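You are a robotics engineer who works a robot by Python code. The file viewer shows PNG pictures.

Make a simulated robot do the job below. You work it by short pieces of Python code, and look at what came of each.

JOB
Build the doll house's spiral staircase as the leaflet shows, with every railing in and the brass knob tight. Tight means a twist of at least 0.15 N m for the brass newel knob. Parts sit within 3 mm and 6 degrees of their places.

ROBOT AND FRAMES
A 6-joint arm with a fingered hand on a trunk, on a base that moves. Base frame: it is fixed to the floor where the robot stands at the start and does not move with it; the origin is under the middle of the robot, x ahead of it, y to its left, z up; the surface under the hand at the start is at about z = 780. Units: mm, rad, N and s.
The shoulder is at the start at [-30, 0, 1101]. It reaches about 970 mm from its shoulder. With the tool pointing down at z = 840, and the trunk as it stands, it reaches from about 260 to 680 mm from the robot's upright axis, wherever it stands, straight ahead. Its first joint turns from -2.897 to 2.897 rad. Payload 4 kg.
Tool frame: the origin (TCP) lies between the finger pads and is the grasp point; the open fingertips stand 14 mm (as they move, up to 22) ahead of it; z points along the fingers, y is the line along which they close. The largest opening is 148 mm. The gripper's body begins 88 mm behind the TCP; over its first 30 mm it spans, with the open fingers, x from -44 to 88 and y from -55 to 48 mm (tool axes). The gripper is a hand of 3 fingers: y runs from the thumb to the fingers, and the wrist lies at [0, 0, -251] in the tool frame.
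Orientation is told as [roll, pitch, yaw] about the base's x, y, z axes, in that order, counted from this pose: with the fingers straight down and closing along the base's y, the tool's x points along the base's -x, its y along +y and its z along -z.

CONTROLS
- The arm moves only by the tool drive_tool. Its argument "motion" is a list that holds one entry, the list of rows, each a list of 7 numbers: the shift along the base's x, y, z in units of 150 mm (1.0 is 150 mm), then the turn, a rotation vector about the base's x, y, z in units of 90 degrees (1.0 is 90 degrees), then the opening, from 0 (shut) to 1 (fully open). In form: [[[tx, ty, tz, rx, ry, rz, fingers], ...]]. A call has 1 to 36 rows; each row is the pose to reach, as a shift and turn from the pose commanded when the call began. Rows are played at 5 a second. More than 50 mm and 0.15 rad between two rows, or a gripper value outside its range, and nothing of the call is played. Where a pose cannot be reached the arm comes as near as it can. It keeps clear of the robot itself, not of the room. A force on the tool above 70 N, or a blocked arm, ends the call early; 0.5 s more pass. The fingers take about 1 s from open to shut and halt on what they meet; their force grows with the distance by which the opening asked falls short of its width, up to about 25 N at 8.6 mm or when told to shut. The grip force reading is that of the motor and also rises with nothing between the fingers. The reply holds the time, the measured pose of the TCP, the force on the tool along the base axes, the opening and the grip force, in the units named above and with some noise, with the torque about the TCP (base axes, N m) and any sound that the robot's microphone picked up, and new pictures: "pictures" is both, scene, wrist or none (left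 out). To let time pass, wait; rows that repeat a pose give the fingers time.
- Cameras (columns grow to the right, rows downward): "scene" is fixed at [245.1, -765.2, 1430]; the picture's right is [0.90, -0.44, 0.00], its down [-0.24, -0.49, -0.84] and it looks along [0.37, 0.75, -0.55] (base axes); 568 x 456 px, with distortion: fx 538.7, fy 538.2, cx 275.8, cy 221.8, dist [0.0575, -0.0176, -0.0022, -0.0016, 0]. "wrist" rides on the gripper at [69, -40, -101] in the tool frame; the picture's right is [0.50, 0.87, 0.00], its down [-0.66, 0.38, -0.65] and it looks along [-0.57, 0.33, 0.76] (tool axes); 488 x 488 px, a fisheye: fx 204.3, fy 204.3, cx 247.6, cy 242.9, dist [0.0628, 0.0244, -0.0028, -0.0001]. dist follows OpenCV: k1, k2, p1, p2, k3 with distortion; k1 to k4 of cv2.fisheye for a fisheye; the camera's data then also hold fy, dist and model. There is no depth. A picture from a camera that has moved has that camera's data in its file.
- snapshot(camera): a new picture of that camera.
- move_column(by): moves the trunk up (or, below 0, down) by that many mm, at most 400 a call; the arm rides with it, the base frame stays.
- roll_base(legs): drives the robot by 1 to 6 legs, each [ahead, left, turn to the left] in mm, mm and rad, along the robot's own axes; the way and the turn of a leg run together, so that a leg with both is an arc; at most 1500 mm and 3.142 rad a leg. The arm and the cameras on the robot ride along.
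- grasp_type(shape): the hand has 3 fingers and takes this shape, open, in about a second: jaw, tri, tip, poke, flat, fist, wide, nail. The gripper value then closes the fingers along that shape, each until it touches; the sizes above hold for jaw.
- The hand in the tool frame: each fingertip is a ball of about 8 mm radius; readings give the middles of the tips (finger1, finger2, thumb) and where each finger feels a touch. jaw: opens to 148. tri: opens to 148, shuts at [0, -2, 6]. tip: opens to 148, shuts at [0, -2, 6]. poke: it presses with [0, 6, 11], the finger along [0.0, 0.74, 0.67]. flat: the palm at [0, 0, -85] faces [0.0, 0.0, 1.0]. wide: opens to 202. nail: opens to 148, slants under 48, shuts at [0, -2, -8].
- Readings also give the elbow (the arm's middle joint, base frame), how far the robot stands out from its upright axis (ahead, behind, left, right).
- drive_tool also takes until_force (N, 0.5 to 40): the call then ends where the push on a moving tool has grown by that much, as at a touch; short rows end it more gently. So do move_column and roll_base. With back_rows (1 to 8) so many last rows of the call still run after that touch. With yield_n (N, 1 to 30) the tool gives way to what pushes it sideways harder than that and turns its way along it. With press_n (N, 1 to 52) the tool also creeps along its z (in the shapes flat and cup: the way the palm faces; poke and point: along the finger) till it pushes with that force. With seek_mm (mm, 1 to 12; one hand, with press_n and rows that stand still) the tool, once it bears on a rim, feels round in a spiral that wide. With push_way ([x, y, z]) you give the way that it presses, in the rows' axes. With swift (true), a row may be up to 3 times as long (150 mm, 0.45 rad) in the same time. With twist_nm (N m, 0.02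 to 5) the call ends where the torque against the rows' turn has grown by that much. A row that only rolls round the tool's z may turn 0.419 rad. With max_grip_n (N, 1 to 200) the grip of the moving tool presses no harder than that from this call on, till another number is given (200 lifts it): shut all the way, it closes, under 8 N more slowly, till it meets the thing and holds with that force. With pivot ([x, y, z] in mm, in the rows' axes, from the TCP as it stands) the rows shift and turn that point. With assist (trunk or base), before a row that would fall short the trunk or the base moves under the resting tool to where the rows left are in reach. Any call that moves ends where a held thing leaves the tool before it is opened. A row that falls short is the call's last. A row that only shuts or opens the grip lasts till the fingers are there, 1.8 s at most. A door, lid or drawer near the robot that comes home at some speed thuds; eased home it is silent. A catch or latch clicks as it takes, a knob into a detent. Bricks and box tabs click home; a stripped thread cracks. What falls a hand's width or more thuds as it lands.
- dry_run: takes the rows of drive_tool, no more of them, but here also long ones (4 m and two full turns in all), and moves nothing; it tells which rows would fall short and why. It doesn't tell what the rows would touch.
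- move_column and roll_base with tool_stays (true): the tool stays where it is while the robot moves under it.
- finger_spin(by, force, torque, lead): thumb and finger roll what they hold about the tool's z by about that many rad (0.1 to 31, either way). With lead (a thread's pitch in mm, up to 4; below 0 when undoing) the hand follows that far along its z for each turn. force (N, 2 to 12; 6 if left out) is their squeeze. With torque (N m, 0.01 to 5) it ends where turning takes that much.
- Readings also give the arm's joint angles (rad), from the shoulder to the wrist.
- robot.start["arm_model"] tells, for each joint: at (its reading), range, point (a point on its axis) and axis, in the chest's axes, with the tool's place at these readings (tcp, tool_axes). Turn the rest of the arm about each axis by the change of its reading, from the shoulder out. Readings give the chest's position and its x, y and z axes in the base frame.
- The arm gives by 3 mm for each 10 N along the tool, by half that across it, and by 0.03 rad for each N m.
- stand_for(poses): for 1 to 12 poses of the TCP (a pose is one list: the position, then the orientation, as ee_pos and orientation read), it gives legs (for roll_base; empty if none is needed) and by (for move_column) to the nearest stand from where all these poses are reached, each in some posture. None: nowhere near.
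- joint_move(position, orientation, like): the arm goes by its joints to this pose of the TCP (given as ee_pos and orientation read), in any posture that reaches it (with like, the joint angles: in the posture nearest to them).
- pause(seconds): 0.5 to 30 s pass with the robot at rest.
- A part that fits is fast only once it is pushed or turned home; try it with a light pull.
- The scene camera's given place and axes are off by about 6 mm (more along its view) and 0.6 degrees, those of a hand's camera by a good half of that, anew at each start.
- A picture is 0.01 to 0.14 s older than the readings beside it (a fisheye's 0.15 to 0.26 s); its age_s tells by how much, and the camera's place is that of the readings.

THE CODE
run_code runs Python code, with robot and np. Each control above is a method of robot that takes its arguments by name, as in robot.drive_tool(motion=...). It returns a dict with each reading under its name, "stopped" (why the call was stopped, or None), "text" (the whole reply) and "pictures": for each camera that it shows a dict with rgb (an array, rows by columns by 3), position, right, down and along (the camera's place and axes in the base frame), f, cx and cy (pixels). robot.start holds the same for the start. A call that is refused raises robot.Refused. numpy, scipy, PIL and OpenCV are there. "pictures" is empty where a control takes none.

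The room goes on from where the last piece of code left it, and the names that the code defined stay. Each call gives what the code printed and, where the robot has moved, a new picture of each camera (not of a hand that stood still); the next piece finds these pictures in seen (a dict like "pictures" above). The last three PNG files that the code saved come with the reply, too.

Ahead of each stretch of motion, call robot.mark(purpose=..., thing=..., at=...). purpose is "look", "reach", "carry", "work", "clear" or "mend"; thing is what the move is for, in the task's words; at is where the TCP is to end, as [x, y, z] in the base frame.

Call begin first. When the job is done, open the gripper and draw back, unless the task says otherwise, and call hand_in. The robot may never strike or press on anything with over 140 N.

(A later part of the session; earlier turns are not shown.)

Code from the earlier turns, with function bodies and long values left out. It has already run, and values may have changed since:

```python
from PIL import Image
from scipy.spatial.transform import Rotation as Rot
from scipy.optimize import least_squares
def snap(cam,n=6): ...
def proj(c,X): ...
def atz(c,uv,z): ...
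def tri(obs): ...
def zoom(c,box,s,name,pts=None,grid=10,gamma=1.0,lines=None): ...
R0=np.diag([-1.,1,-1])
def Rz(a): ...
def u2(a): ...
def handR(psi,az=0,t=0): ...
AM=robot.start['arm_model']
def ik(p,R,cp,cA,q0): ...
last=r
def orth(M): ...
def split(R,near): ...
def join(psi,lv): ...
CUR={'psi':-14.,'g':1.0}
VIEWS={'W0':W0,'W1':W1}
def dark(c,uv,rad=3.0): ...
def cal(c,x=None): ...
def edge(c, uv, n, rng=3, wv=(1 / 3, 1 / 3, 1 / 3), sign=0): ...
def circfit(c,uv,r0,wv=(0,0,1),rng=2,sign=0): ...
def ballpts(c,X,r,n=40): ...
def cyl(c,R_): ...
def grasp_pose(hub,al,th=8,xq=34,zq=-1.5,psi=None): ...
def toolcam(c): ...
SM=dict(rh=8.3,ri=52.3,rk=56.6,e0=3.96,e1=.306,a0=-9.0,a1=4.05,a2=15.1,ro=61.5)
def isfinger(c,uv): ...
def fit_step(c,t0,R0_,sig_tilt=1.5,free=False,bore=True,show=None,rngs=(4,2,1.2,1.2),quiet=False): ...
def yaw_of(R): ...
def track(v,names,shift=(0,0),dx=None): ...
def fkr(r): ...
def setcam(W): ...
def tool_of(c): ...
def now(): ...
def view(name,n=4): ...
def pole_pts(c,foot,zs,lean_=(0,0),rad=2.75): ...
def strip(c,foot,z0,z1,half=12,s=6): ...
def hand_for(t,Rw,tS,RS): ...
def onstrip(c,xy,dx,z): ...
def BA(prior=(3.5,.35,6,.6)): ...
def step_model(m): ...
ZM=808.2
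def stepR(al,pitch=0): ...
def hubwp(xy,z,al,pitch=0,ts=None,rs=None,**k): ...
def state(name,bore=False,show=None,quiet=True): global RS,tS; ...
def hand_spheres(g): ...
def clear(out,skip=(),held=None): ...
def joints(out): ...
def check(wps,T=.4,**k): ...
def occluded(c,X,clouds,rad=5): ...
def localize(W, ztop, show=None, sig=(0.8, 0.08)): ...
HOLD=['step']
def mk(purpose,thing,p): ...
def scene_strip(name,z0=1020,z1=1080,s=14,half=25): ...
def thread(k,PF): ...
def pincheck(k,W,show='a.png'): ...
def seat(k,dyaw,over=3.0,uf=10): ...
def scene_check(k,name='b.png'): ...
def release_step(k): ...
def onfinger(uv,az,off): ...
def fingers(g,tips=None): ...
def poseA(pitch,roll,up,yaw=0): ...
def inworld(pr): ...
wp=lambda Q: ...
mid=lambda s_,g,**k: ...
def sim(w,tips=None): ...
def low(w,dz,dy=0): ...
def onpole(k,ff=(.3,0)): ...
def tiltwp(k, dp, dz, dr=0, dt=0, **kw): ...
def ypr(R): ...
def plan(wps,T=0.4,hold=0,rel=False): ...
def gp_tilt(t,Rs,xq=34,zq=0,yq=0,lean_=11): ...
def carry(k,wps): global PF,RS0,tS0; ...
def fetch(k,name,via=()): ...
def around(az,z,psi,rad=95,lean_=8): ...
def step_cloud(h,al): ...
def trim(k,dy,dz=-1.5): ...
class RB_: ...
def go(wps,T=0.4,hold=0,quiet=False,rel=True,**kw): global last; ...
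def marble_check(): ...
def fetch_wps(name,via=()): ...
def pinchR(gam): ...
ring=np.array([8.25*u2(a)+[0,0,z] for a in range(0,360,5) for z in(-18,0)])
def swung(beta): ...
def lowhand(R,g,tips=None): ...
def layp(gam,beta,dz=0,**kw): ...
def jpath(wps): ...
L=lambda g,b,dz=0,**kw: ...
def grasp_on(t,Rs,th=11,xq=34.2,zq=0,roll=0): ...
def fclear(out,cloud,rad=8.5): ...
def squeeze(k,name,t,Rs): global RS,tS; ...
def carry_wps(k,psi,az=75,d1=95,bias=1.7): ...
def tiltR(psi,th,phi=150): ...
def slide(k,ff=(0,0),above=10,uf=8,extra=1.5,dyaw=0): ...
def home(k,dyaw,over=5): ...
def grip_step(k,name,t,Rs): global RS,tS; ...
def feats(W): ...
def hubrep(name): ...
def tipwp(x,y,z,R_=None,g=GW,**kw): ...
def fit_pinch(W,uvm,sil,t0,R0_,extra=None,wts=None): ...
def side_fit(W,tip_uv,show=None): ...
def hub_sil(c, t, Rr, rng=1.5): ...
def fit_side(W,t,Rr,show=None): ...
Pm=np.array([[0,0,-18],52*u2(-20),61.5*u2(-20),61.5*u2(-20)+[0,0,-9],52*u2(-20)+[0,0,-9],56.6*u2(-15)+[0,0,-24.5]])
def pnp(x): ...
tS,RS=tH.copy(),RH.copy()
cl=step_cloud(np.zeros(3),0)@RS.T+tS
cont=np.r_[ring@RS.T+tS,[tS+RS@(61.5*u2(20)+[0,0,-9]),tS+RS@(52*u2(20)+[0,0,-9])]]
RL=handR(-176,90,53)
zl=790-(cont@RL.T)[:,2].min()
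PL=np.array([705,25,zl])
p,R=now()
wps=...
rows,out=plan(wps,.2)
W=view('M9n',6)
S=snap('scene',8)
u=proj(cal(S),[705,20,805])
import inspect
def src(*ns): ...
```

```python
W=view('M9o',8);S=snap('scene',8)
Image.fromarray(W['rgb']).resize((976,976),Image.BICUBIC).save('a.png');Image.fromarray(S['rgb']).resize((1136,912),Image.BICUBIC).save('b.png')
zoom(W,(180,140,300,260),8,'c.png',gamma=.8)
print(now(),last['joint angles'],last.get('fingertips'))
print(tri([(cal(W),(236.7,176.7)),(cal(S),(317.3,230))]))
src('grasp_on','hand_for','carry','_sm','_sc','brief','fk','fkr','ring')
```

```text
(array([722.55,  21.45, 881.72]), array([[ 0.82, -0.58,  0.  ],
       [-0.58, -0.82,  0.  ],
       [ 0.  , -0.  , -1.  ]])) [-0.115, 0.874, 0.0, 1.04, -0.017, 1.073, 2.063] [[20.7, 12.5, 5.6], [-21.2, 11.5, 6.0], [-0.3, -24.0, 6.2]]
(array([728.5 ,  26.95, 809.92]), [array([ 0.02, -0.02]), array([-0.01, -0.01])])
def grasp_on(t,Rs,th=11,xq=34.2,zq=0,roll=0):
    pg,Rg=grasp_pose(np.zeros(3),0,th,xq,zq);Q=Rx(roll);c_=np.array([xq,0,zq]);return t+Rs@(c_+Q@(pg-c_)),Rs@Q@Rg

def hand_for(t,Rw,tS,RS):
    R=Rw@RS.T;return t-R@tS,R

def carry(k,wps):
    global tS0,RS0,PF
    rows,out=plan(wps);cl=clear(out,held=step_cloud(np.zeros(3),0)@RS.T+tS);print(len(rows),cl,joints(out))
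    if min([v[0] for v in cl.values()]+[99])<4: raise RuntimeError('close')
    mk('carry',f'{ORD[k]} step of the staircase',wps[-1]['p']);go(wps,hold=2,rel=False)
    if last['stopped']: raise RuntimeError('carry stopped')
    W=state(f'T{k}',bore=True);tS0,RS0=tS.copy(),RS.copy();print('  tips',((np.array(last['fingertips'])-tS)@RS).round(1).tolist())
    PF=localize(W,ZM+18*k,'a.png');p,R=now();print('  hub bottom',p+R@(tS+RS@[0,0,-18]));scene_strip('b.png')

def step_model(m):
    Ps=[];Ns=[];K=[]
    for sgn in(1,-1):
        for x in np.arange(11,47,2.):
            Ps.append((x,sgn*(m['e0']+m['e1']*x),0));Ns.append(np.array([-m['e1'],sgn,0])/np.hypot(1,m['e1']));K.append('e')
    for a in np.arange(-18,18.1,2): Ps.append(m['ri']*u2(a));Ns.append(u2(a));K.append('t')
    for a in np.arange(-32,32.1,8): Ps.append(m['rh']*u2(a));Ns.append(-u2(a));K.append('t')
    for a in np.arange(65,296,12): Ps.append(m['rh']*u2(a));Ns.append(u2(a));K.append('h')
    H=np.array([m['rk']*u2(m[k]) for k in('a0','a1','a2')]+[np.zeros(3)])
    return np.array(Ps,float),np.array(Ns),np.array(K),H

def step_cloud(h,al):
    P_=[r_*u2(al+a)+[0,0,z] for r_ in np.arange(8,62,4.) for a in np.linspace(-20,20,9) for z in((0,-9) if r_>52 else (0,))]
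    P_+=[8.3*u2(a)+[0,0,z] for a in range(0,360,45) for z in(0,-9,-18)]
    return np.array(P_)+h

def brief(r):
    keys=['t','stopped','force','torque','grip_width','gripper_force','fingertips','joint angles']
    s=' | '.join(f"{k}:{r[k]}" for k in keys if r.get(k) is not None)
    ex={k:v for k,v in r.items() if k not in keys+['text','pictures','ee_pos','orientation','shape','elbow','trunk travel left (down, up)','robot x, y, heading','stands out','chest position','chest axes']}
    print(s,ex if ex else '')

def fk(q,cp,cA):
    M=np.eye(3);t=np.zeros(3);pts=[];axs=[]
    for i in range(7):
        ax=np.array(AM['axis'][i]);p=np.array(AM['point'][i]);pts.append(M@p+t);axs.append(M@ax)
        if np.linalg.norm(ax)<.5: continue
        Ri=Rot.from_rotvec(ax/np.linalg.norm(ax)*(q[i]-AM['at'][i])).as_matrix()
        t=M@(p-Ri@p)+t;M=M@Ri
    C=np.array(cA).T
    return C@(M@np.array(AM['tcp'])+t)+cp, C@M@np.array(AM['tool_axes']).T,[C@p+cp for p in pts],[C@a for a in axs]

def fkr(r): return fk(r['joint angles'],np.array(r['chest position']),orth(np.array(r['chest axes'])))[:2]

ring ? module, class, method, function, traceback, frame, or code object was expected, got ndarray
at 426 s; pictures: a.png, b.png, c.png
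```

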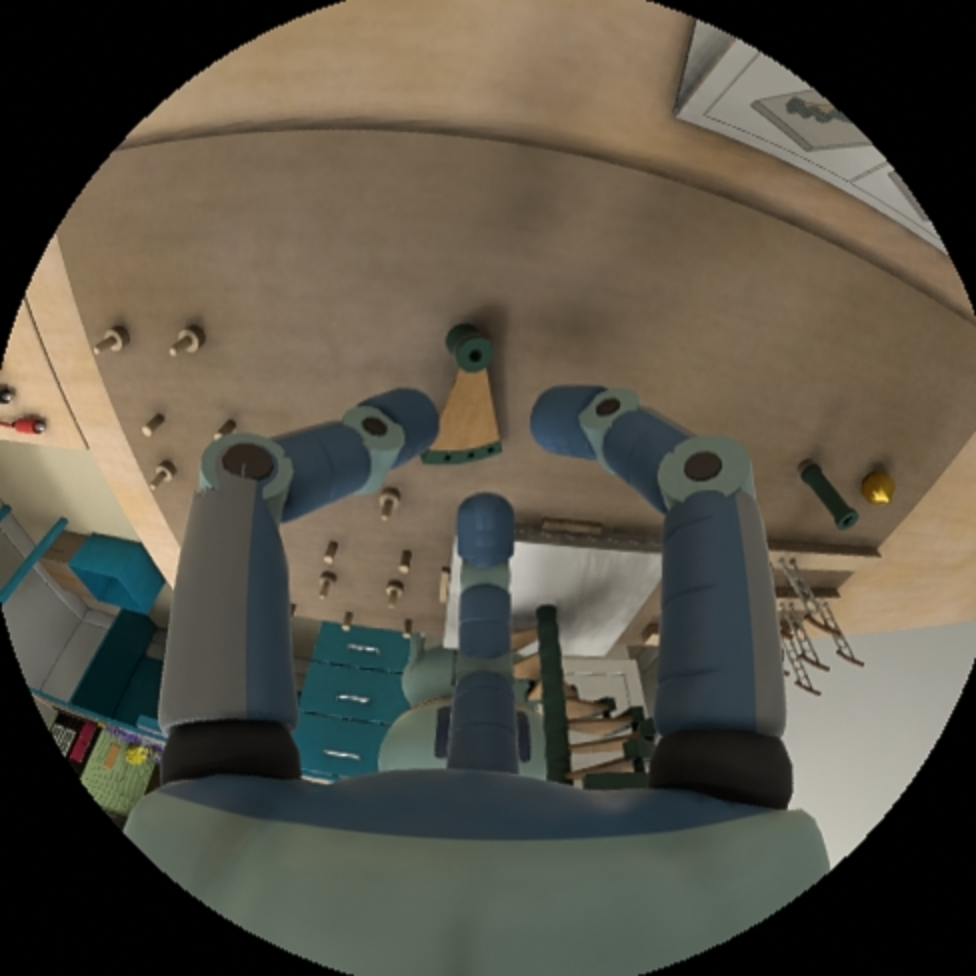

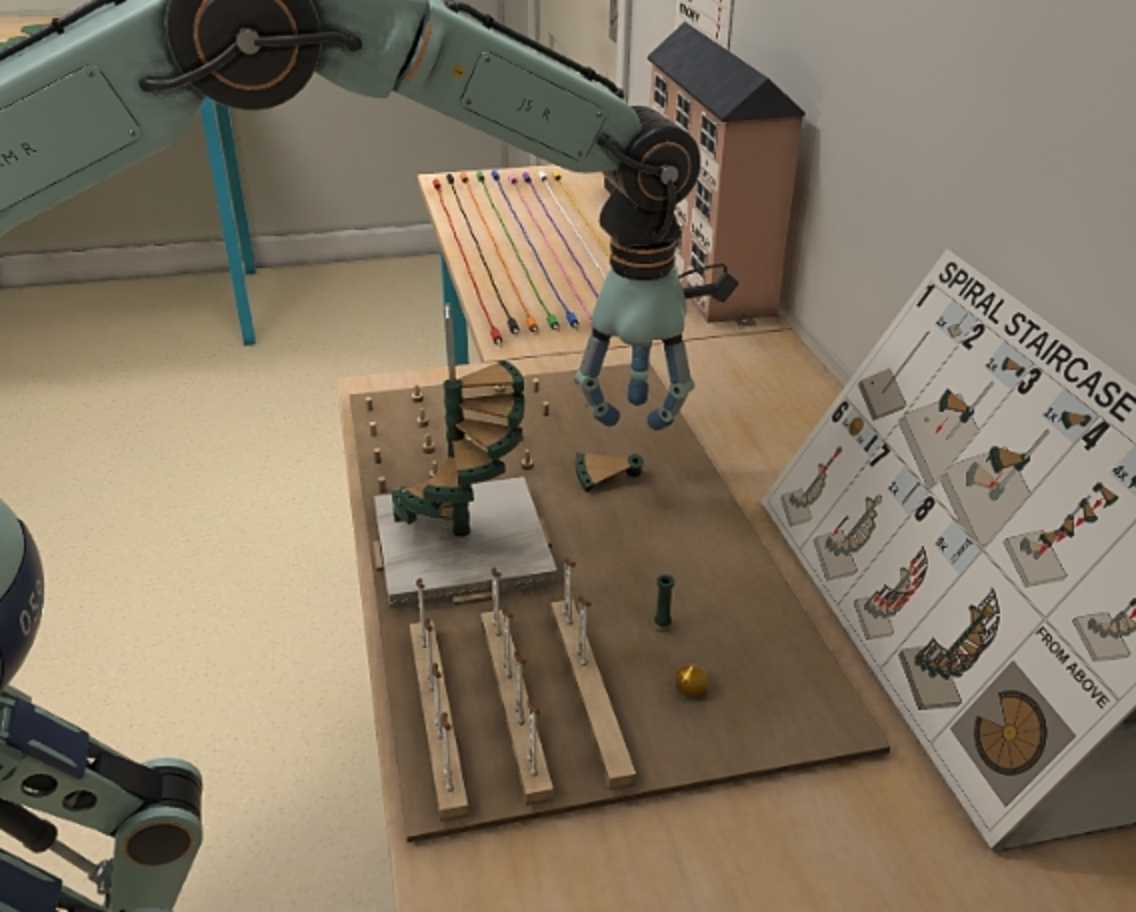

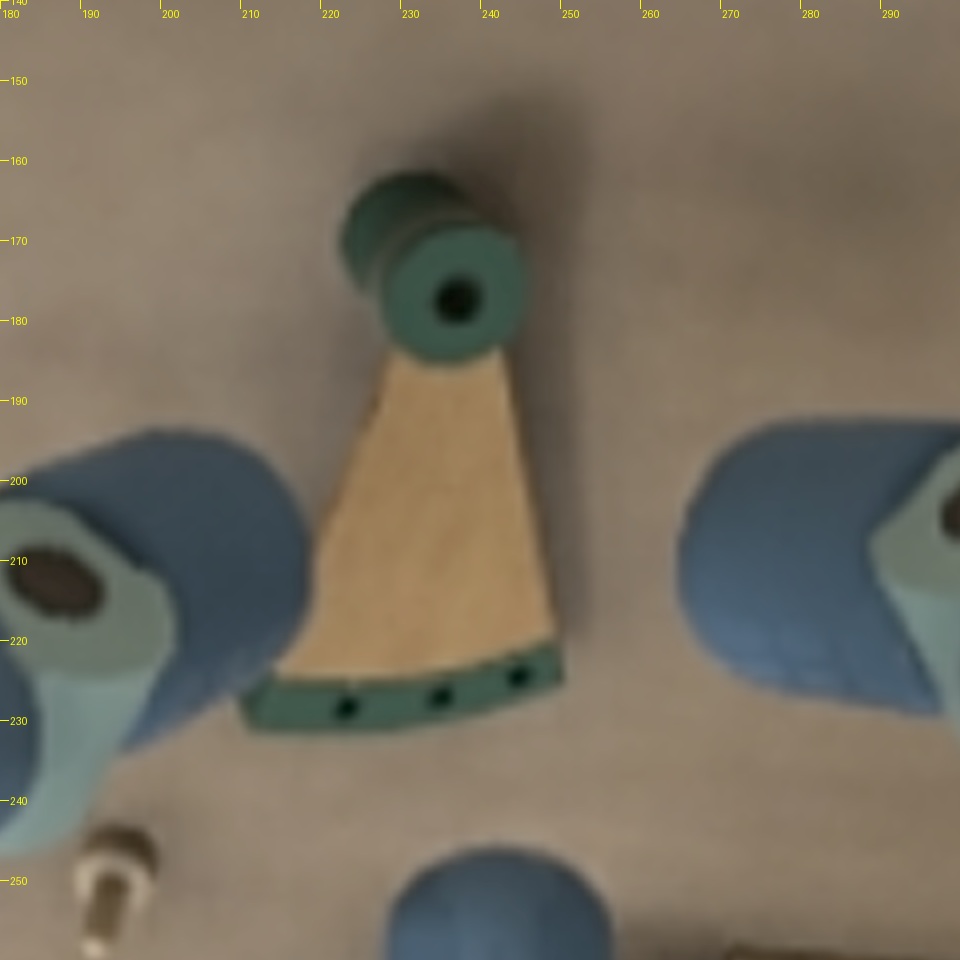

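```python
cw,cs=cal(W),cal(S)
t0=np.array([728.5,26.95,809.9])
Hs=[tri([(cw,a),(cs,b)]) for a,b in(((223.3,228.3),(290,230.8)),((235,227),(291.3,235.7)),((245,224.5),(293.5,240)))]
for h in Hs: print(h)
Hm=step_model(SM)[3]
X=np.array([h[0] for h in Hs]+[t0]);Rr,_=Rot.align_vectors(X-X.mean(0),Hm-Hm.mean(0));Rr=Rr.as_matrix();print(Rr,yaw_of(Rr))
t1,R1=fit_step(cw,t0,Rr,sig_tilt=5,bore=False,show='a.png');print(t1,R1,yaw_of(R1))
P=np.r_[step_model(SM)[0],Hm,[8.25*u2(a)+[0,0,-18] for a in range(0,360,20)],[56.6*u2(-15)+[0,0,-24.5]],[61.5*u2(20)+[0,0,-9]]]
print('low',(t1+P@R1.T)[-20:,2].round(1))
zoom(S,(275,210,335,255),16,'b.png',pts=proj(cs,t1+P@R1.T),gamma=.8)
print(np.degrees(np.arccos(R1[2,2])),np.degrees(np.arctan2(R1[1,2],R1[0,2])))
```

```text
(array([675.3 ,  46.97, 811.42]), [array([-0.05,  0.06]), array([0.03, 0.02])])
(array([672.57,  35.59, 806.98]), [array([-0.08,  0.1 ]), array([0.05, 0.04])])
(array([672.16,  25.19, 803.03]), [array([ 0.02, -0.03]), array([-0.02, -0.01])])
[[-0.98 -0.19 -0.1 ]
 [ 0.21 -0.91 -0.34]
 [-0.03 -0.36  0.93]] 167.64566255560467
step fit d [-1.34 -0.19 -1.29 -1.18  0.14 -0.39] sd [0.43 0.1  1.   0.44 0.41 0.21] n 52 rms 0.08 holes [-0.01  0.   -0.02  0.1   0.02 -0.01  0.   -0.  ] {}
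[727.16  26.76 808.61] [[-0.97 -0.19 -0.11]
 [ 0.22 -0.91 -0.36]
 [-0.03 -0.38  0.93]] 167.22837780506782
low [791.7 790.7 789.8 789.1 788.8 788.9 789.4 790.1 791.1 792.2 793.2 794.1 794.8 795.1 795.  794.5 793.8 792.8 789.9 790.7]
22.26851714947728 -106.72808533100904
at 426 s; pictures: a.png, b.png
```

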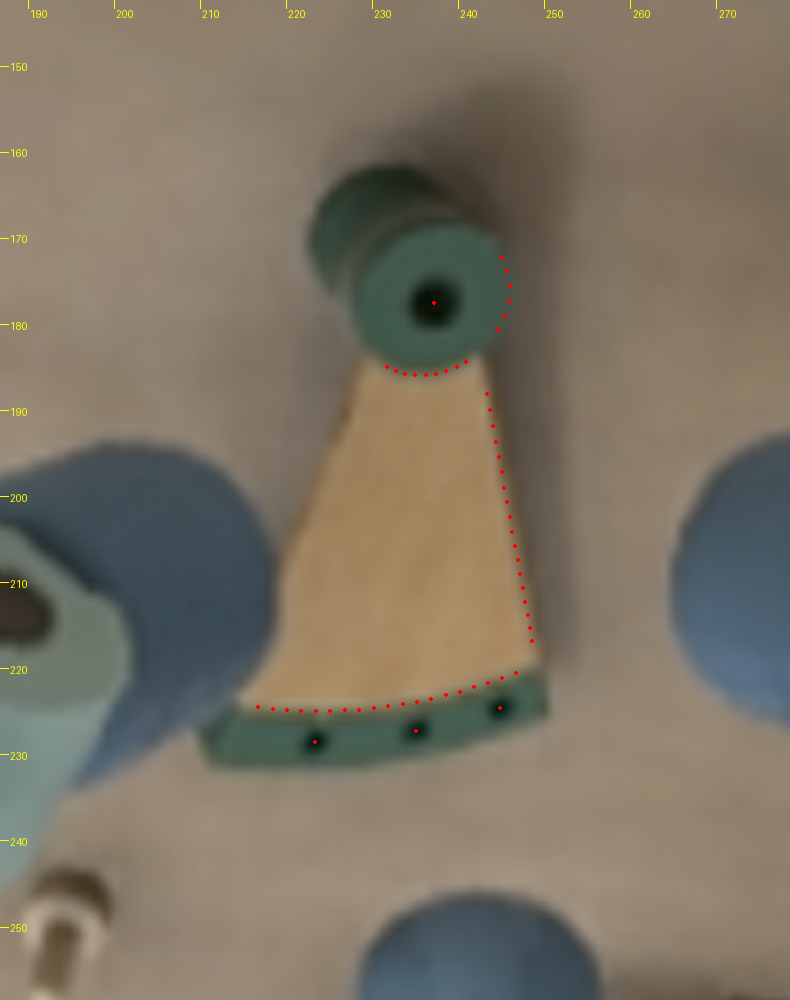

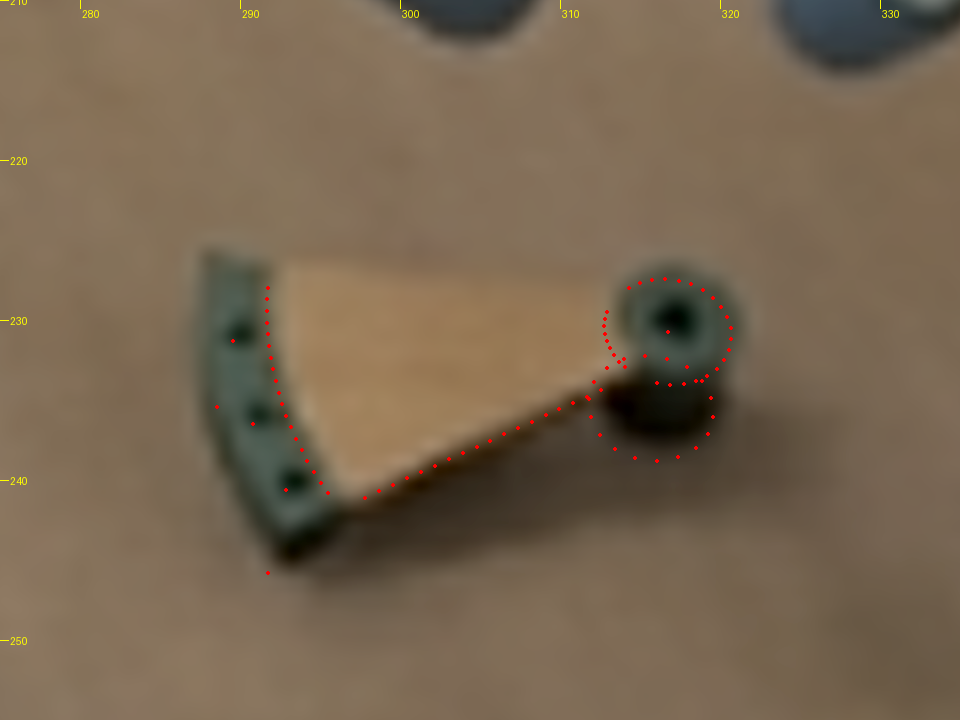

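```python
t10=np.array([728.2,26.9,809.7]);R10=R1.copy();D=yaw_of(R10);print(D,AM['range'])
def hubgrasp(th,dep,off=0,base=270):
    # hand turned with the step, but leaning only th degrees
    zs=R10[:,2];az=np.degrees(np.arctan2(zs[1],zs[0]));psi0,_=split(R10@Rz(base)@R0,D+base-720 if base==270 else D+base-360)
    R=handR(psi0+off,az,th);c=t10-dep*zs;return c-R@[0,0,6.],R,psi0+off
for th in(10,14,18,22):
  for off in (0,5):
    p,R,ps=hubgrasp(th,4.5,off)
    rows,out=plan([dict(p=p+[0,-10,35],R=R,psi=ps),dict(p=p)])
    q=np.array(last['joint angles'])
    for o in out: q,e=ik(o[:3],join(o[3],o[4:7]),np.array(last['chest position']),orth(np.array(last['chest axes'])),q)
    tips=lambda g:np.array([np.r_[((g/2+8)*u2(a))[:2],6] for a in(30,150,270)])@R.T+p
    print(th,off,p,round(ps,1),q,joints(out),'\n    low g22',(tips(22)[:,2]-9.5).round(1),'depth at g12',((tips(12)-t10)@R10)[:,2].round(1))
```

```text
167.22837780506782 [[-2.86234, 2.86234], [-1.46608, 2.05949], [0.0, 0.0], [0.03491, 2.56563], [-2.86234, 2.86234], [-2.00713, 2.00713], [-3.00197, 3.00197]]
10 0 [728.39  27.54 811.44] -282.5 [-0.06  0.99  0.    1.04  0.2   0.96  3.06] J5 -0.01..0.20 J6min 0.96 J7 2.09..3.06 J4min 1.04 err 0.0 maxdq 0.11 
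    low g22 [793.1 798.8 796.3] depth at g12 [-1.8 -7.  -4.7]
10 5 [728.39  27.54 811.44] -277.5 [-0.06  0.99  0.    1.04  0.2   0.96  2.97] J5 -0.01..0.20 J6min 0.96 J7 2.09..2.97 J4min 1.04 err 0.0 maxdq 0.11 
    low g22 [792.9 798.6 796.6] depth at g12 [-1.7 -6.8 -5. ]
14 0 [728.27  27.14 811.36] -282.5 [-0.03  0.99  0.    1.05  0.29  0.96  2.98] J5 -0.01..0.29 J6min 0.96 J7 2.09..2.98 J4min 1.04 err 0.0 maxdq 0.10 
    low g22 [791.9 799.8 796.4] depth at g12 [-2.7 -6.2 -4.7]
14 5 [728.27  27.14 811.36] -277.5 [-0.03  0.99  0.    1.05  0.29  0.96  2.89] J5 -0.01..0.29 J6min 0.96 J7 2.09..2.89 J4min 1.04 err 0.0 maxdq 0.09 
    low g22 [791.7 799.6 796.8] depth at g12 [-2.6 -6.1 -4.8]
18 0 [728.16  26.76 811.24] -282.5 [-0.01  0.99  0.    1.05  0.38  0.96  2.9 ] J5 -0.01..0.38 J6min 0.96 J7 2.09..2.90 J4min 1.04 err 0.0 maxdq 0.09 
    low g22 [790.7 800.9 796.5] depth at g12 [-3.6 -5.4 -4.6]
18 5 [728.16  26.76 811.24] -277.5 [-0.01  0.99  0.    1.05  0.38  0.96  2.81] J5 -0.01..0.38 J6min 0.96 J7 2.09..2.81 J4min 1.04 err 0.0 maxdq 0.09 
    low g22 [790.5 800.6 797. ] depth at g12 [-3.5 -5.3 -4.7]
22 0 [728.04  26.38 811.1 ] -282.5 [0.02 1.   0.   1.05 0.47 0.98 2.82] J5 -0.01..0.47 J6min 0.98 J7 2.09..2.82 J4min 1.04 err 0.0 maxdq 0.09 
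    low g22 [789.6 801.9 796.6] depth at g12 [-4.4 -4.6 -4.5]
22 5 [728.04  26.38 811.1 ] -277.5 [0.02 1.   0.   1.05 0.47 0.98 2.73] J5 -0.01..0.47 J6min 0.98 J7 2.08..2.74 J4min 1.04 err 0.0 maxdq 0.08 
    low g22 [789.4 801.5 797.2] depth at g12 [-4.4 -4.6 -4.5]
at 426 s; pictures: none, as the robot has not moved
```

```python
pg,Rg,ps=hubgrasp(18,4.5,0);zs=R10[:,2]
wps=[dict(p=pg+zs*19,R=Rg,psi=ps,g=24)]
check(wps);mk('reach','tenth step of the staircase',pg);go(wps,hold=2,rel=False)
W=view('H1');p,R=now();cw=cal(W)
t2,R2=fit_step(cw,t10,R10,sig_tilt=2,bore=True,show='a.png');print(t2,yaw_of(R2),R2[:,2])
print('tips in step frame',((np.array(last['fingertips'])@R.T+p-t2)@R2).round(1))
Image.fromarray(W['rgb']).resize((976,976),Image.BICUBIC).save('b.png')
```

```text
rows 11 {} J5 -0.01..0.38 J6min 0.99 J7 2.09..2.90 J4min 1.04 err 0.0 maxdq 0.10
t:428.6 | force:[-0.4, 0.4, -0.1] | torque:[0.0, 0.0, 0.01] | grip_width:23.4 | gripper_force:0.1 | fingertips:[[16.6, 10.4, 6.1], [-16.3, 10.3, 5.7], [0.4, -20.9, 6.0]] | joint angles:[0.005, 0.963, 0.0, 1.058, 0.38, 0.991, 2.894] {'mean force': [-0.19, -0.01, 0.13], "joints allow a turn about the tool's z of": [0.0, -5.76]}
  at [725.99  19.47 828.93] psi -282.4 miss [-0.09 -0.39  0.1 ] fk-cmd [-0.09 -0.39  0.1 ] rows 13
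step fit d [-0.32  3.   -1.25  1.36 -0.38  0.8 ] sd [0.11 0.95 0.76 0.88 0.61 0.33] n 27 rms 0.11 holes [-0.07 -0.09 -0.    0.   -0.    0.   -0.02 -0.07] {}
[727.88  29.9  808.45] 168.1122099227181 [-0.1  -0.34  0.93]
tips in step frame [[  9.8  19.4  17.6]
 [  9.2 -13.5  16.4]
 [-21.7   3.6  16.9]]
at 429 s; pictures: scene, wrist, a.png, b.png
```

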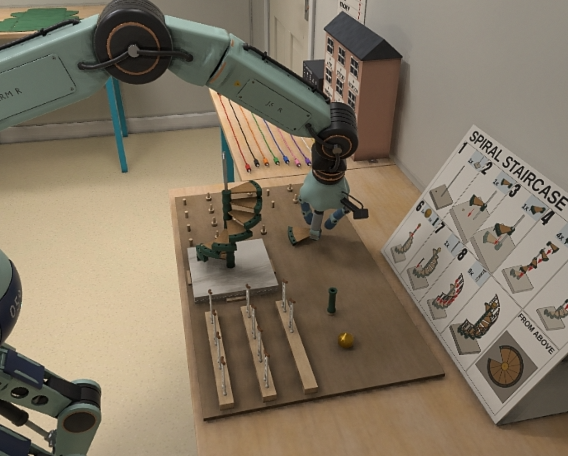

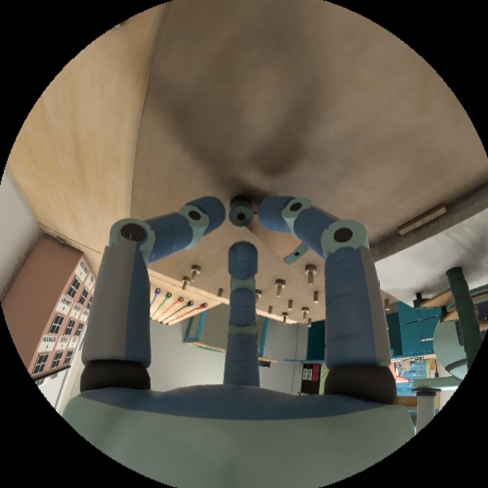

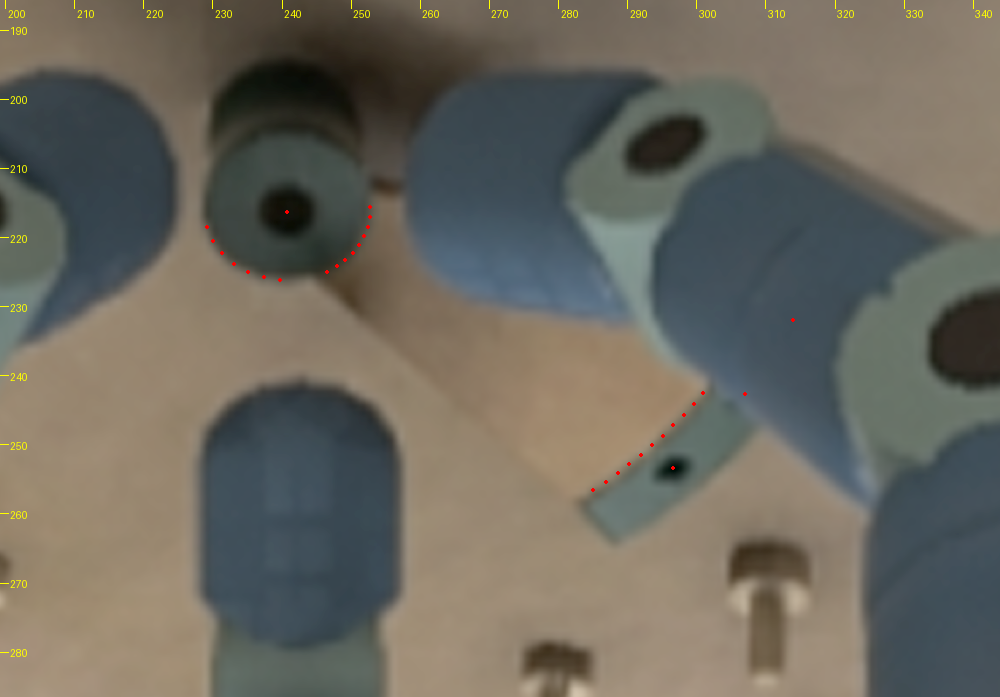

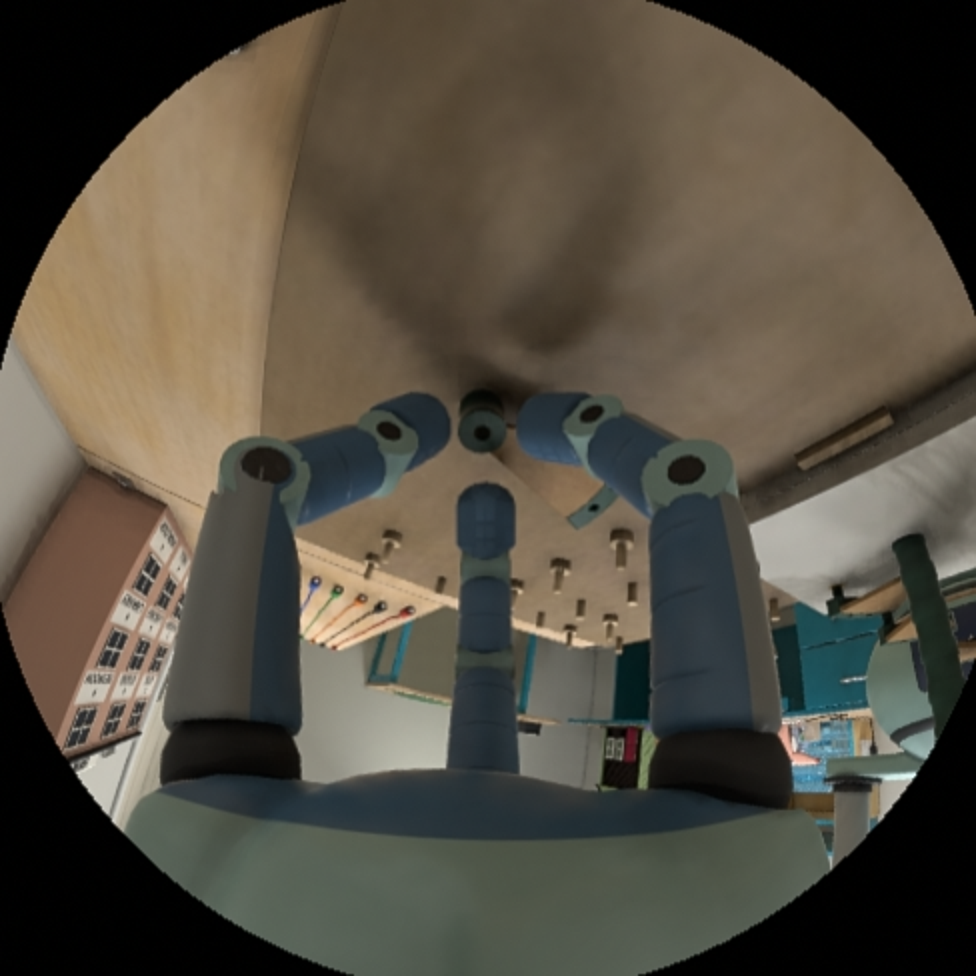

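```python
Wo=VIEWS['M9o'];a=dark(Wo,(237.2,177.5),4);b=dark(W,(240.7,216.2),5);print(a,b)
print(tri([(cal(Wo),a),(cw,b)]));print(tri([(cal(Wo),dark(Wo,(223.3,228.3),2.5)),(cw,dark(W,(296.5,253.3),3))]))
print(tri([(cs,(317.3,230)),(cw,b)]))
for z in(808.5,809.7,811): print(atz(cw,b,z),atz(cal(Wo),a,z))
print(cw['position'],cal(Wo)['position'])
```

```text
[237.08 177.61] [240.81 216.33]
(array([728.16,  26.61, 811.3 ]), [array([-0.,  0.]), array([-0., -0.])])
(array([676.01,  46.69, 812.26]), [array([-0.01, -0.18]), array([0.16, 0.17])])
(array([728.16,  26.67, 810.67]), [array([-0.07, -0.2 ]), array([ 0.16, -0.63])])
[727.85  29.89 808.5 ] [727.03  26.86 808.5 ]
[727.98  28.48 809.7 ] [727.52  26.75 809.7 ]
[728.13  26.95 811.  ] [728.05  26.63 811.  ]
[737.99 -77.46 899.83] [795.77  11.26 977.13]
at 429 s; pictures: none, as the robot has not moved
```

```python
t10=np.array([728.15,26.8,811.0]);pg,Rg,ps=hubgrasp(18,4.5,0.3)
mk('reach','tenth step of the staircase',pg)
go([dict(p=pg,R=Rg,psi=ps,v=25)],T=.3,hold=2,until_force=3)
W=view('H2');p,R=now();cw=cal(W)
print('tips in step frame',((np.array(last['fingertips'])@R.T+p-t10)@R10).round(1))
zoom(W,(190,170,330,300),7,'a.png',gamma=.75,pts=proj(cw,t10+np.r_[step_model(SM)[0],step_model(SM)[3]]@R10.T))
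```

```text
t:430.4 | force:[0.0, -0.2, -0.3] | torque:[0.01, 0.0, -0.02] | grip_width:23.4 | gripper_force:0.0 | fingertips:[[16.6, 10.4, 6.1], [-16.3, 10.3, 5.7], [0.4, -20.9, 6.0]] | joint angles:[-0.007, 0.991, 0.0, 1.049, 0.384, 0.97, 2.896] {'mean force': [-0.24, 0.26, 0.19], "joints allow a turn about the tool's z of": [0.0, -5.76]}
  at [728.11  27.33 813.21] psi -282.3 miss [-0.    0.67  0.67] fk-cmd [-0.08  0.36  0.75] rows 8
tips in step frame [[ 10.5  15.7  -2.9]
 [ 10.5 -17.1  -4.9]
 [-20.8  -0.5  -4.3]]
at 430 s; pictures: scene, wrist, a.png
```

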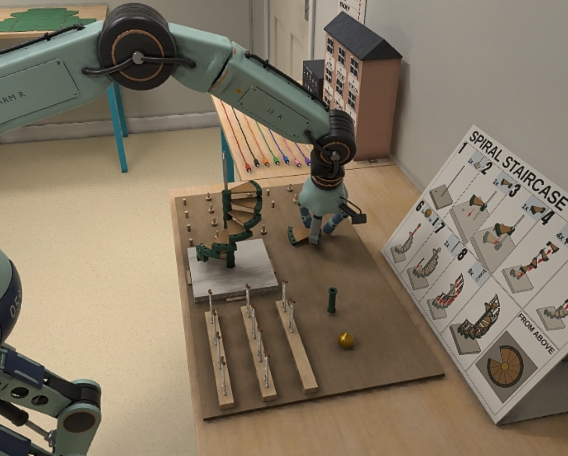

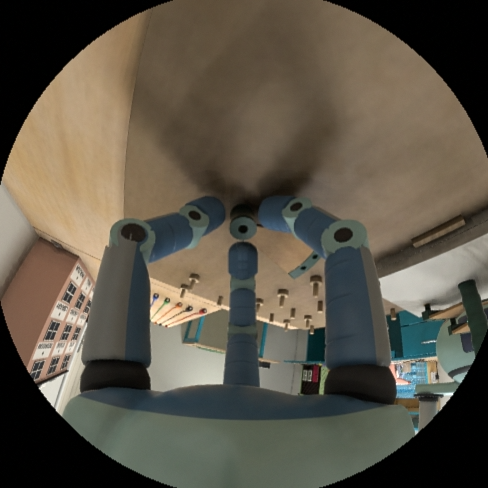

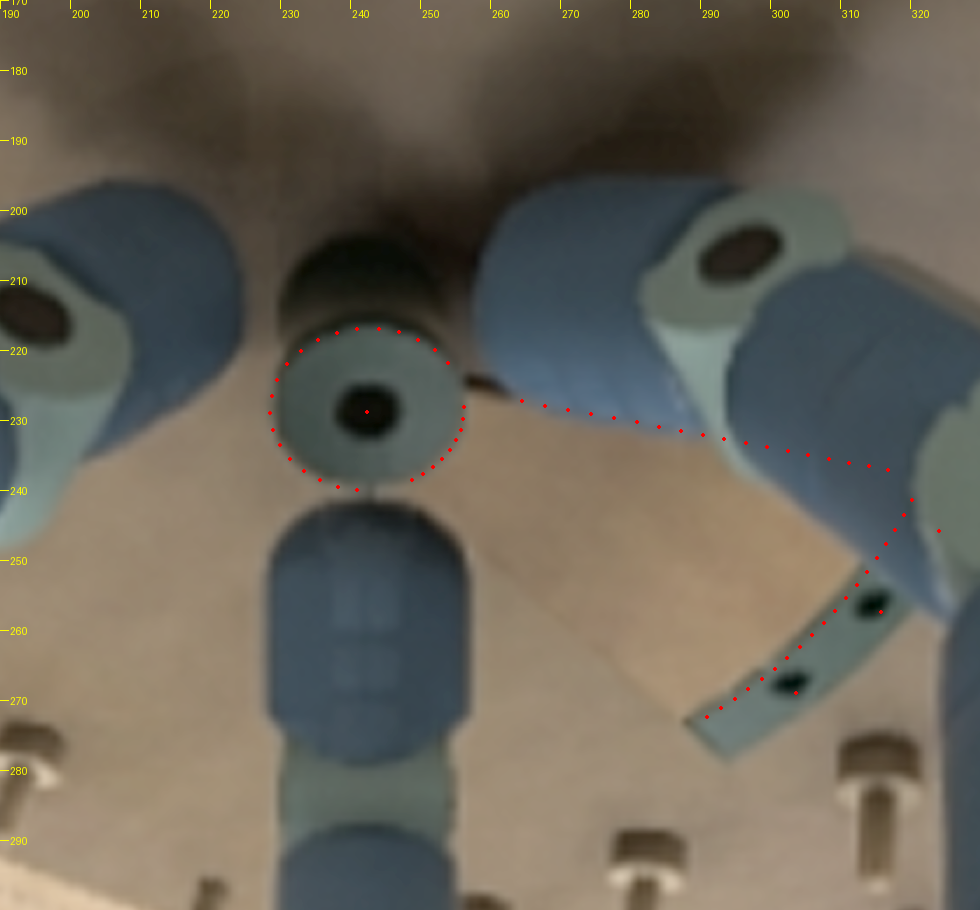

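```python
p,R=now();mk('reach','tenth step of the staircase',p+[0,-.5,-1.3])
go([dict(p=p+[0,-.6,-1.3],g=19,t=.3),dict(g=0,t=.6)],T=.2,hold=3,max_grip_n=20)
W=view('H3');p,R=now();cw=cal(W)
tS,RS=fit_step(toolcam(W),R.T@(t10-p),R.T@R10,sig_tilt=3,bore=True,show='a.png');print(tS,RS)
print('tips in step frame',((np.array(last['fingertips'])-tS)@RS).round(1))
```

```text
t:432.6 | force:[0.1, 0.6, 0.2] | torque:[-0.02, 0.0, -0.04] | grip_width:19.6 | gripper_force:19.9 | fingertips:[[10.4, 6.1, 3.6], [-12.5, 7.9, 2.9], [0.8, -12.6, 3.4]] | joint angles:[-0.005, 0.995, 0.0, 1.049, 0.386, 0.967, 2.892] {'mean force': [0.06, -0.03, -0.03], 'touch': [[7.8, 4.4, 3.1], [-7.9, 5.1, 4.0], [-0.5, -7.3, 4.5]], "joints allow a turn about the tool's z of": [0.0, -5.76]}
  at [727.65  26.23 810.62] psi -282.3 miss [-0.45 -0.5  -1.29] fk-cmd [-0.51 -0.21 -0.69] rows 9
step fit d [-2.33  2.03  2.9   3.38 -1.36  0.39] sd [0.79 0.41 1.08 0.61 0.73 0.52] n 21 rms 0.18 holes [-0.53  0.06  0.12 -0.12 -0.   -0.    0.04  0.07] {}
[-3.08  1.66  2.76] [[ 0.01  1.    0.01]
 [ 1.   -0.01 -0.01]
 [-0.01  0.01 -1.  ]]
tips in step frame [[  4.5  13.5  -0.7]
 [  6.2  -9.5  -0.4]
 [-14.2   4.   -0.4]]
at 433 s; pictures: scene, wrist, a.png
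```

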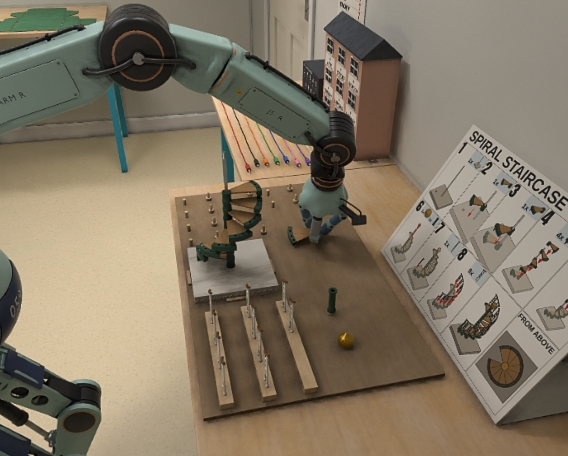

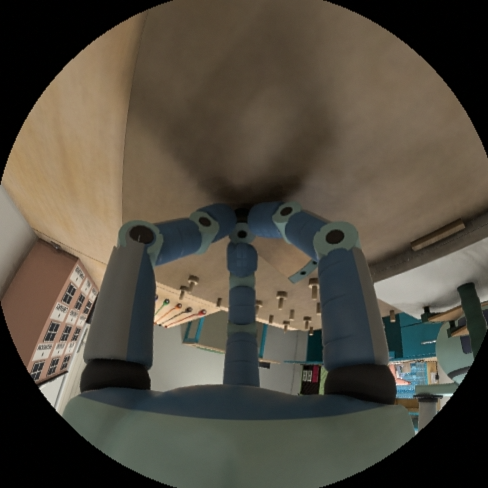

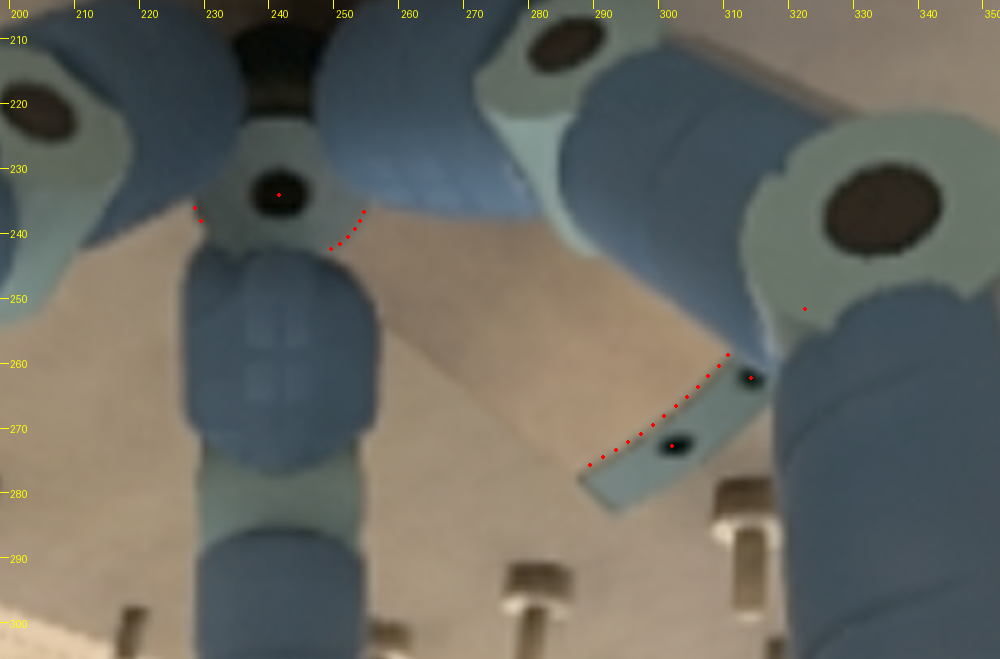

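```python
def touch_circle():
    T_=np.array(last['touch']);F=np.array(last['fingertips'])
    f=lambda x:np.hypot(*(T_[:,:2]-x[:2]).T)-x[2]
    a=least_squares(f,[0,0,8]).x;b=least_squares(lambda x:np.hypot(*(F[:,:2]-x[:2]).T)-x[2],[0,0,13]).x;return a,b
print(touch_circle())
def fit_hub(W,t,Rr,xy,show=None,sxy=.4,Sc=None,quiet=False):
    c=toolcam(W);Hm=step_model(SM)[3];x=np.zeros(6);pose=lambda x:(t+x[:3],Rr@Rot.from_rotvec(np.radians(x[3:6])).as_matrix())
    Ps=np.array([52.05*u2(a) for a in np.arange(-18,5,2.)]+[61.5*u2(a) for a in np.arange(-18,5,2.)]+[[x_,-3.92-.304*x_,0] for x_ in np.arange(22,47,3.)]+[r_*u2(-20) for r_ in(54,56,58,60)])
    Ns=np.array([u2(a) for a in np.arange(-18,5,2.)]*2+[[-.29,-.957,0]]*9+[u2(-110)]*4);K=np.array(['t']*12+['o']*12+['e']*9+['o']*4)
    for rng in(3,1.5,1.2):
        t1,R1=pose(x);uv=proj(c,t1+Ps@R1.T);tv=proj(c,t1+(Ps+.1*np.cross([0,0,1],Ns))@R1.T)-uv;n=np.stack([-tv[:,1],tv[:,0]],1);n/=np.linalg.norm(n,axis=1)[:,None];n*=np.sign(((proj(c,t1+(Ps+.1*Ns)@R1.T)-uv)*n).sum(1))[:,None]
        o1,s1=edge(c,uv,n,rng,(1,0,0),-1);o2,s2=edge(c,uv,n,rng,(1,0,0),0);o=np.where(K=='t',o1,o2);ok=np.where(K=='t',s1,s2)>14;q=uv+o[:,None]*n
        for k in(-2.5,0,2.5): ok&=~isfinger(c,q+k*n)
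        hu=proj(c,t1+Hm[[0,1,3]]@R1.T);hq=np.array([dark(c,u,r_) for u,r_ in zip(hu,(3.6,3.2,6))]);hw=np.array([1,.5,1.])*(np.linalg.norm(hq-hu,axis=1)<rng+1.5)
        def f(x):
            t1,R1=pose(x);return np.r_[((proj(c,t1+Ps@R1.T)-q)*n).sum(1)*ok/.3,((proj(c,t1+Hm[[0,1,3]]@R1.T)-hq)*hw[:,None]).ravel()/.15,(t1[:2]-xy)/sxy,x[3:5]/4]
        s=least_squares(f,x,loss='soft_l1');x=s.x
    t1,R1=pose(x);sd=np.sqrt(np.diag(np.linalg.inv(s.jac.T@s.jac)))
    if not quiet: print('hub fit',t1,'d',x[3:],'sd',sd,ok.sum(),'holes',(s.fun[len(ok):len(ok)+6]*.15).round(2))
    if show: zoom(W,(205,185,335,300),8,show,gamma=.7,pts=proj(c,t1+np.r_[Ps[ok],Hm,[8.25*u2(a)+[0,0,z] for a in range(60,181,15) for z in(0,-18)]]@R1.T))
    return t1,R1
tS,RS=fit_hub(W,np.array([-.6,.5,-.8]),RS,np.array([-.4,1.0]),'a.png')
print(RS)
p,R=now();Rw=R@RS;print(yaw_of(Rw),Rw[:,2])
PF=np.array([521.5,-.8,0]);e=hubwp(PF[:2],1071,31.0);print(split(e['R'],-59))
ps0=CUR['psi'];pe=split(e['R'],-59)[0]
wps=[dict(p=p+[-2,-6,26],R=handR(ps0+8,-107,16),psi=ps0+8,v=70),dict(p=[705,5,940],R=handR(ps0+70,-107,6),psi=ps0+70,w=.74),dict(p=[650,0,1055],R=handR(ps0+140),psi=ps0+140,w=.74),dict(p=e['p']+[16,0,6],R=Rz(-16)@e['R'],psi=pe-16,w=.74),dict(p=e['p'],R=e['R'],psi=pe,v=40)]
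check(wps,held=step_cloud(np.zeros(3),0)@RS.T+tS)
```

```text
(array([-0.2 ,  1.28,  8.59]), array([-1.57,  0.43, 13.24]))
hub fit [-0.72  0.41 -0.47] d [-2.25  2.03 -1.56] sd [0.49 0.27 0.71 0.68 0.48 0.28] 24 holes [-0.94  0.49 -0.   -0.09 -0.01 -0.07]
[[-0.02  1.    0.05]
 [ 1.    0.02  0.02]
 [ 0.02  0.05 -1.  ]]
165.90584560419148 [-0.12 -0.34  0.93]
(np.float64(-57.71223969794483), array([ 0.06,  0.01, -0.  ]))
rows 30 {'pole': (8.9, 29.0)} J5 -0.01..0.38 J6min 0.96 J7 -0.85..2.88 J4min 1.06 err 0.0 maxdq 0.16
at 433 s; pictures: a.png
```

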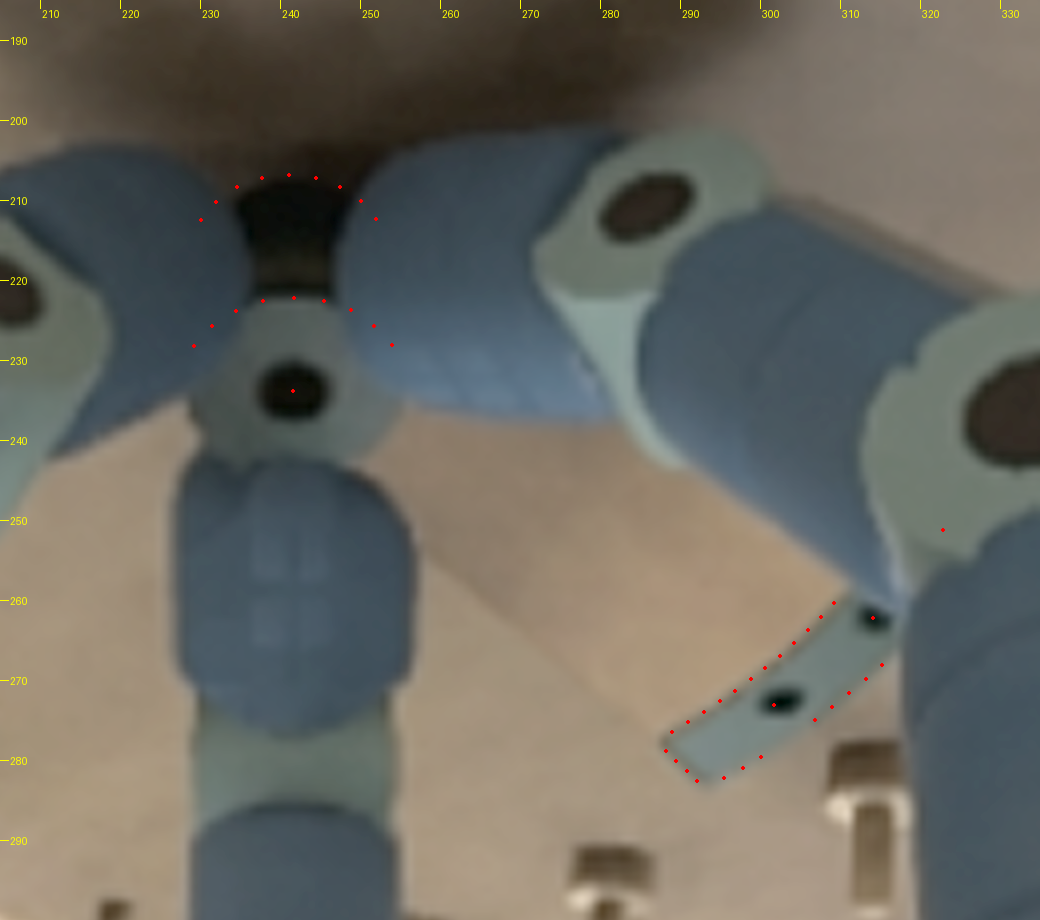

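```python
HOLD[0]='step';mk('carry','tenth step of the staircase',e['p']);go(wps,hold=2,rel=False)
W=view('T9h');tS,RS=fit_hub(W,tS,RS,np.array([-.6,.7]),'a.png');p,R=now();Rw=R@RS
print('hub bottom',p+R@(tS+RS@[0,0,-18]),yaw_of(Rw),Rw[:,2]);print(touch_circle())
PF=localize(W,ZM+18*9,'c.png');S=scene_strip('b.png')
```

```text
t:439.2 | force:[-0.8, 0.1, 1.6] | torque:[0.03, -0.01, -0.02] | grip_width:20.5 | gripper_force:20.8 | fingertips:[[10.4, 6.1, 3.6], [-12.5, 7.9, 2.9], [0.0, -13.2, 3.0]] | joint angles:[0.017, 0.159, 0.0, 1.738, 0.059, 1.119, -0.852] {'mean force': [-0.06, 0.28, -0.1], 'touch': [[6.3, 4.1, 2.5], [-8.5, 5.6, 4.3], [0.2, -7.6, 4.1]], "joints allow a turn about the tool's z of": [3.84, -2.094]}
  at [ 521.53   -0.37 1070.47] psi -57.7 miss [ 0.77  0.02 -0.08] fk-cmd [ 0.77  0.02 -0.08] rows 32
hub fit [-0.31  0.86 -1.08] d [0.3  1.55 0.76] sd [0.43 0.24 0.61 0.62 0.39 0.24] 35 holes [-0.42  0.03 -0.    0.    0.05 -0.03]
hub bottom [ 521.92   -0.39 1053.56] 31.796907883270013 [0.03 0.01 1.  ]
(array([-1.52,  0.74,  8.51]), array([-1.59,  0.11, 13.4 ]))
  pole in fk frame [ 523.9    -2.95 1044.44] n 55 4 x [-0.55 -0.61 -0.95 -0.06 -0.01 -0.09]
at 439 s; pictures: scene, wrist, a.png, c.png, b.png
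```

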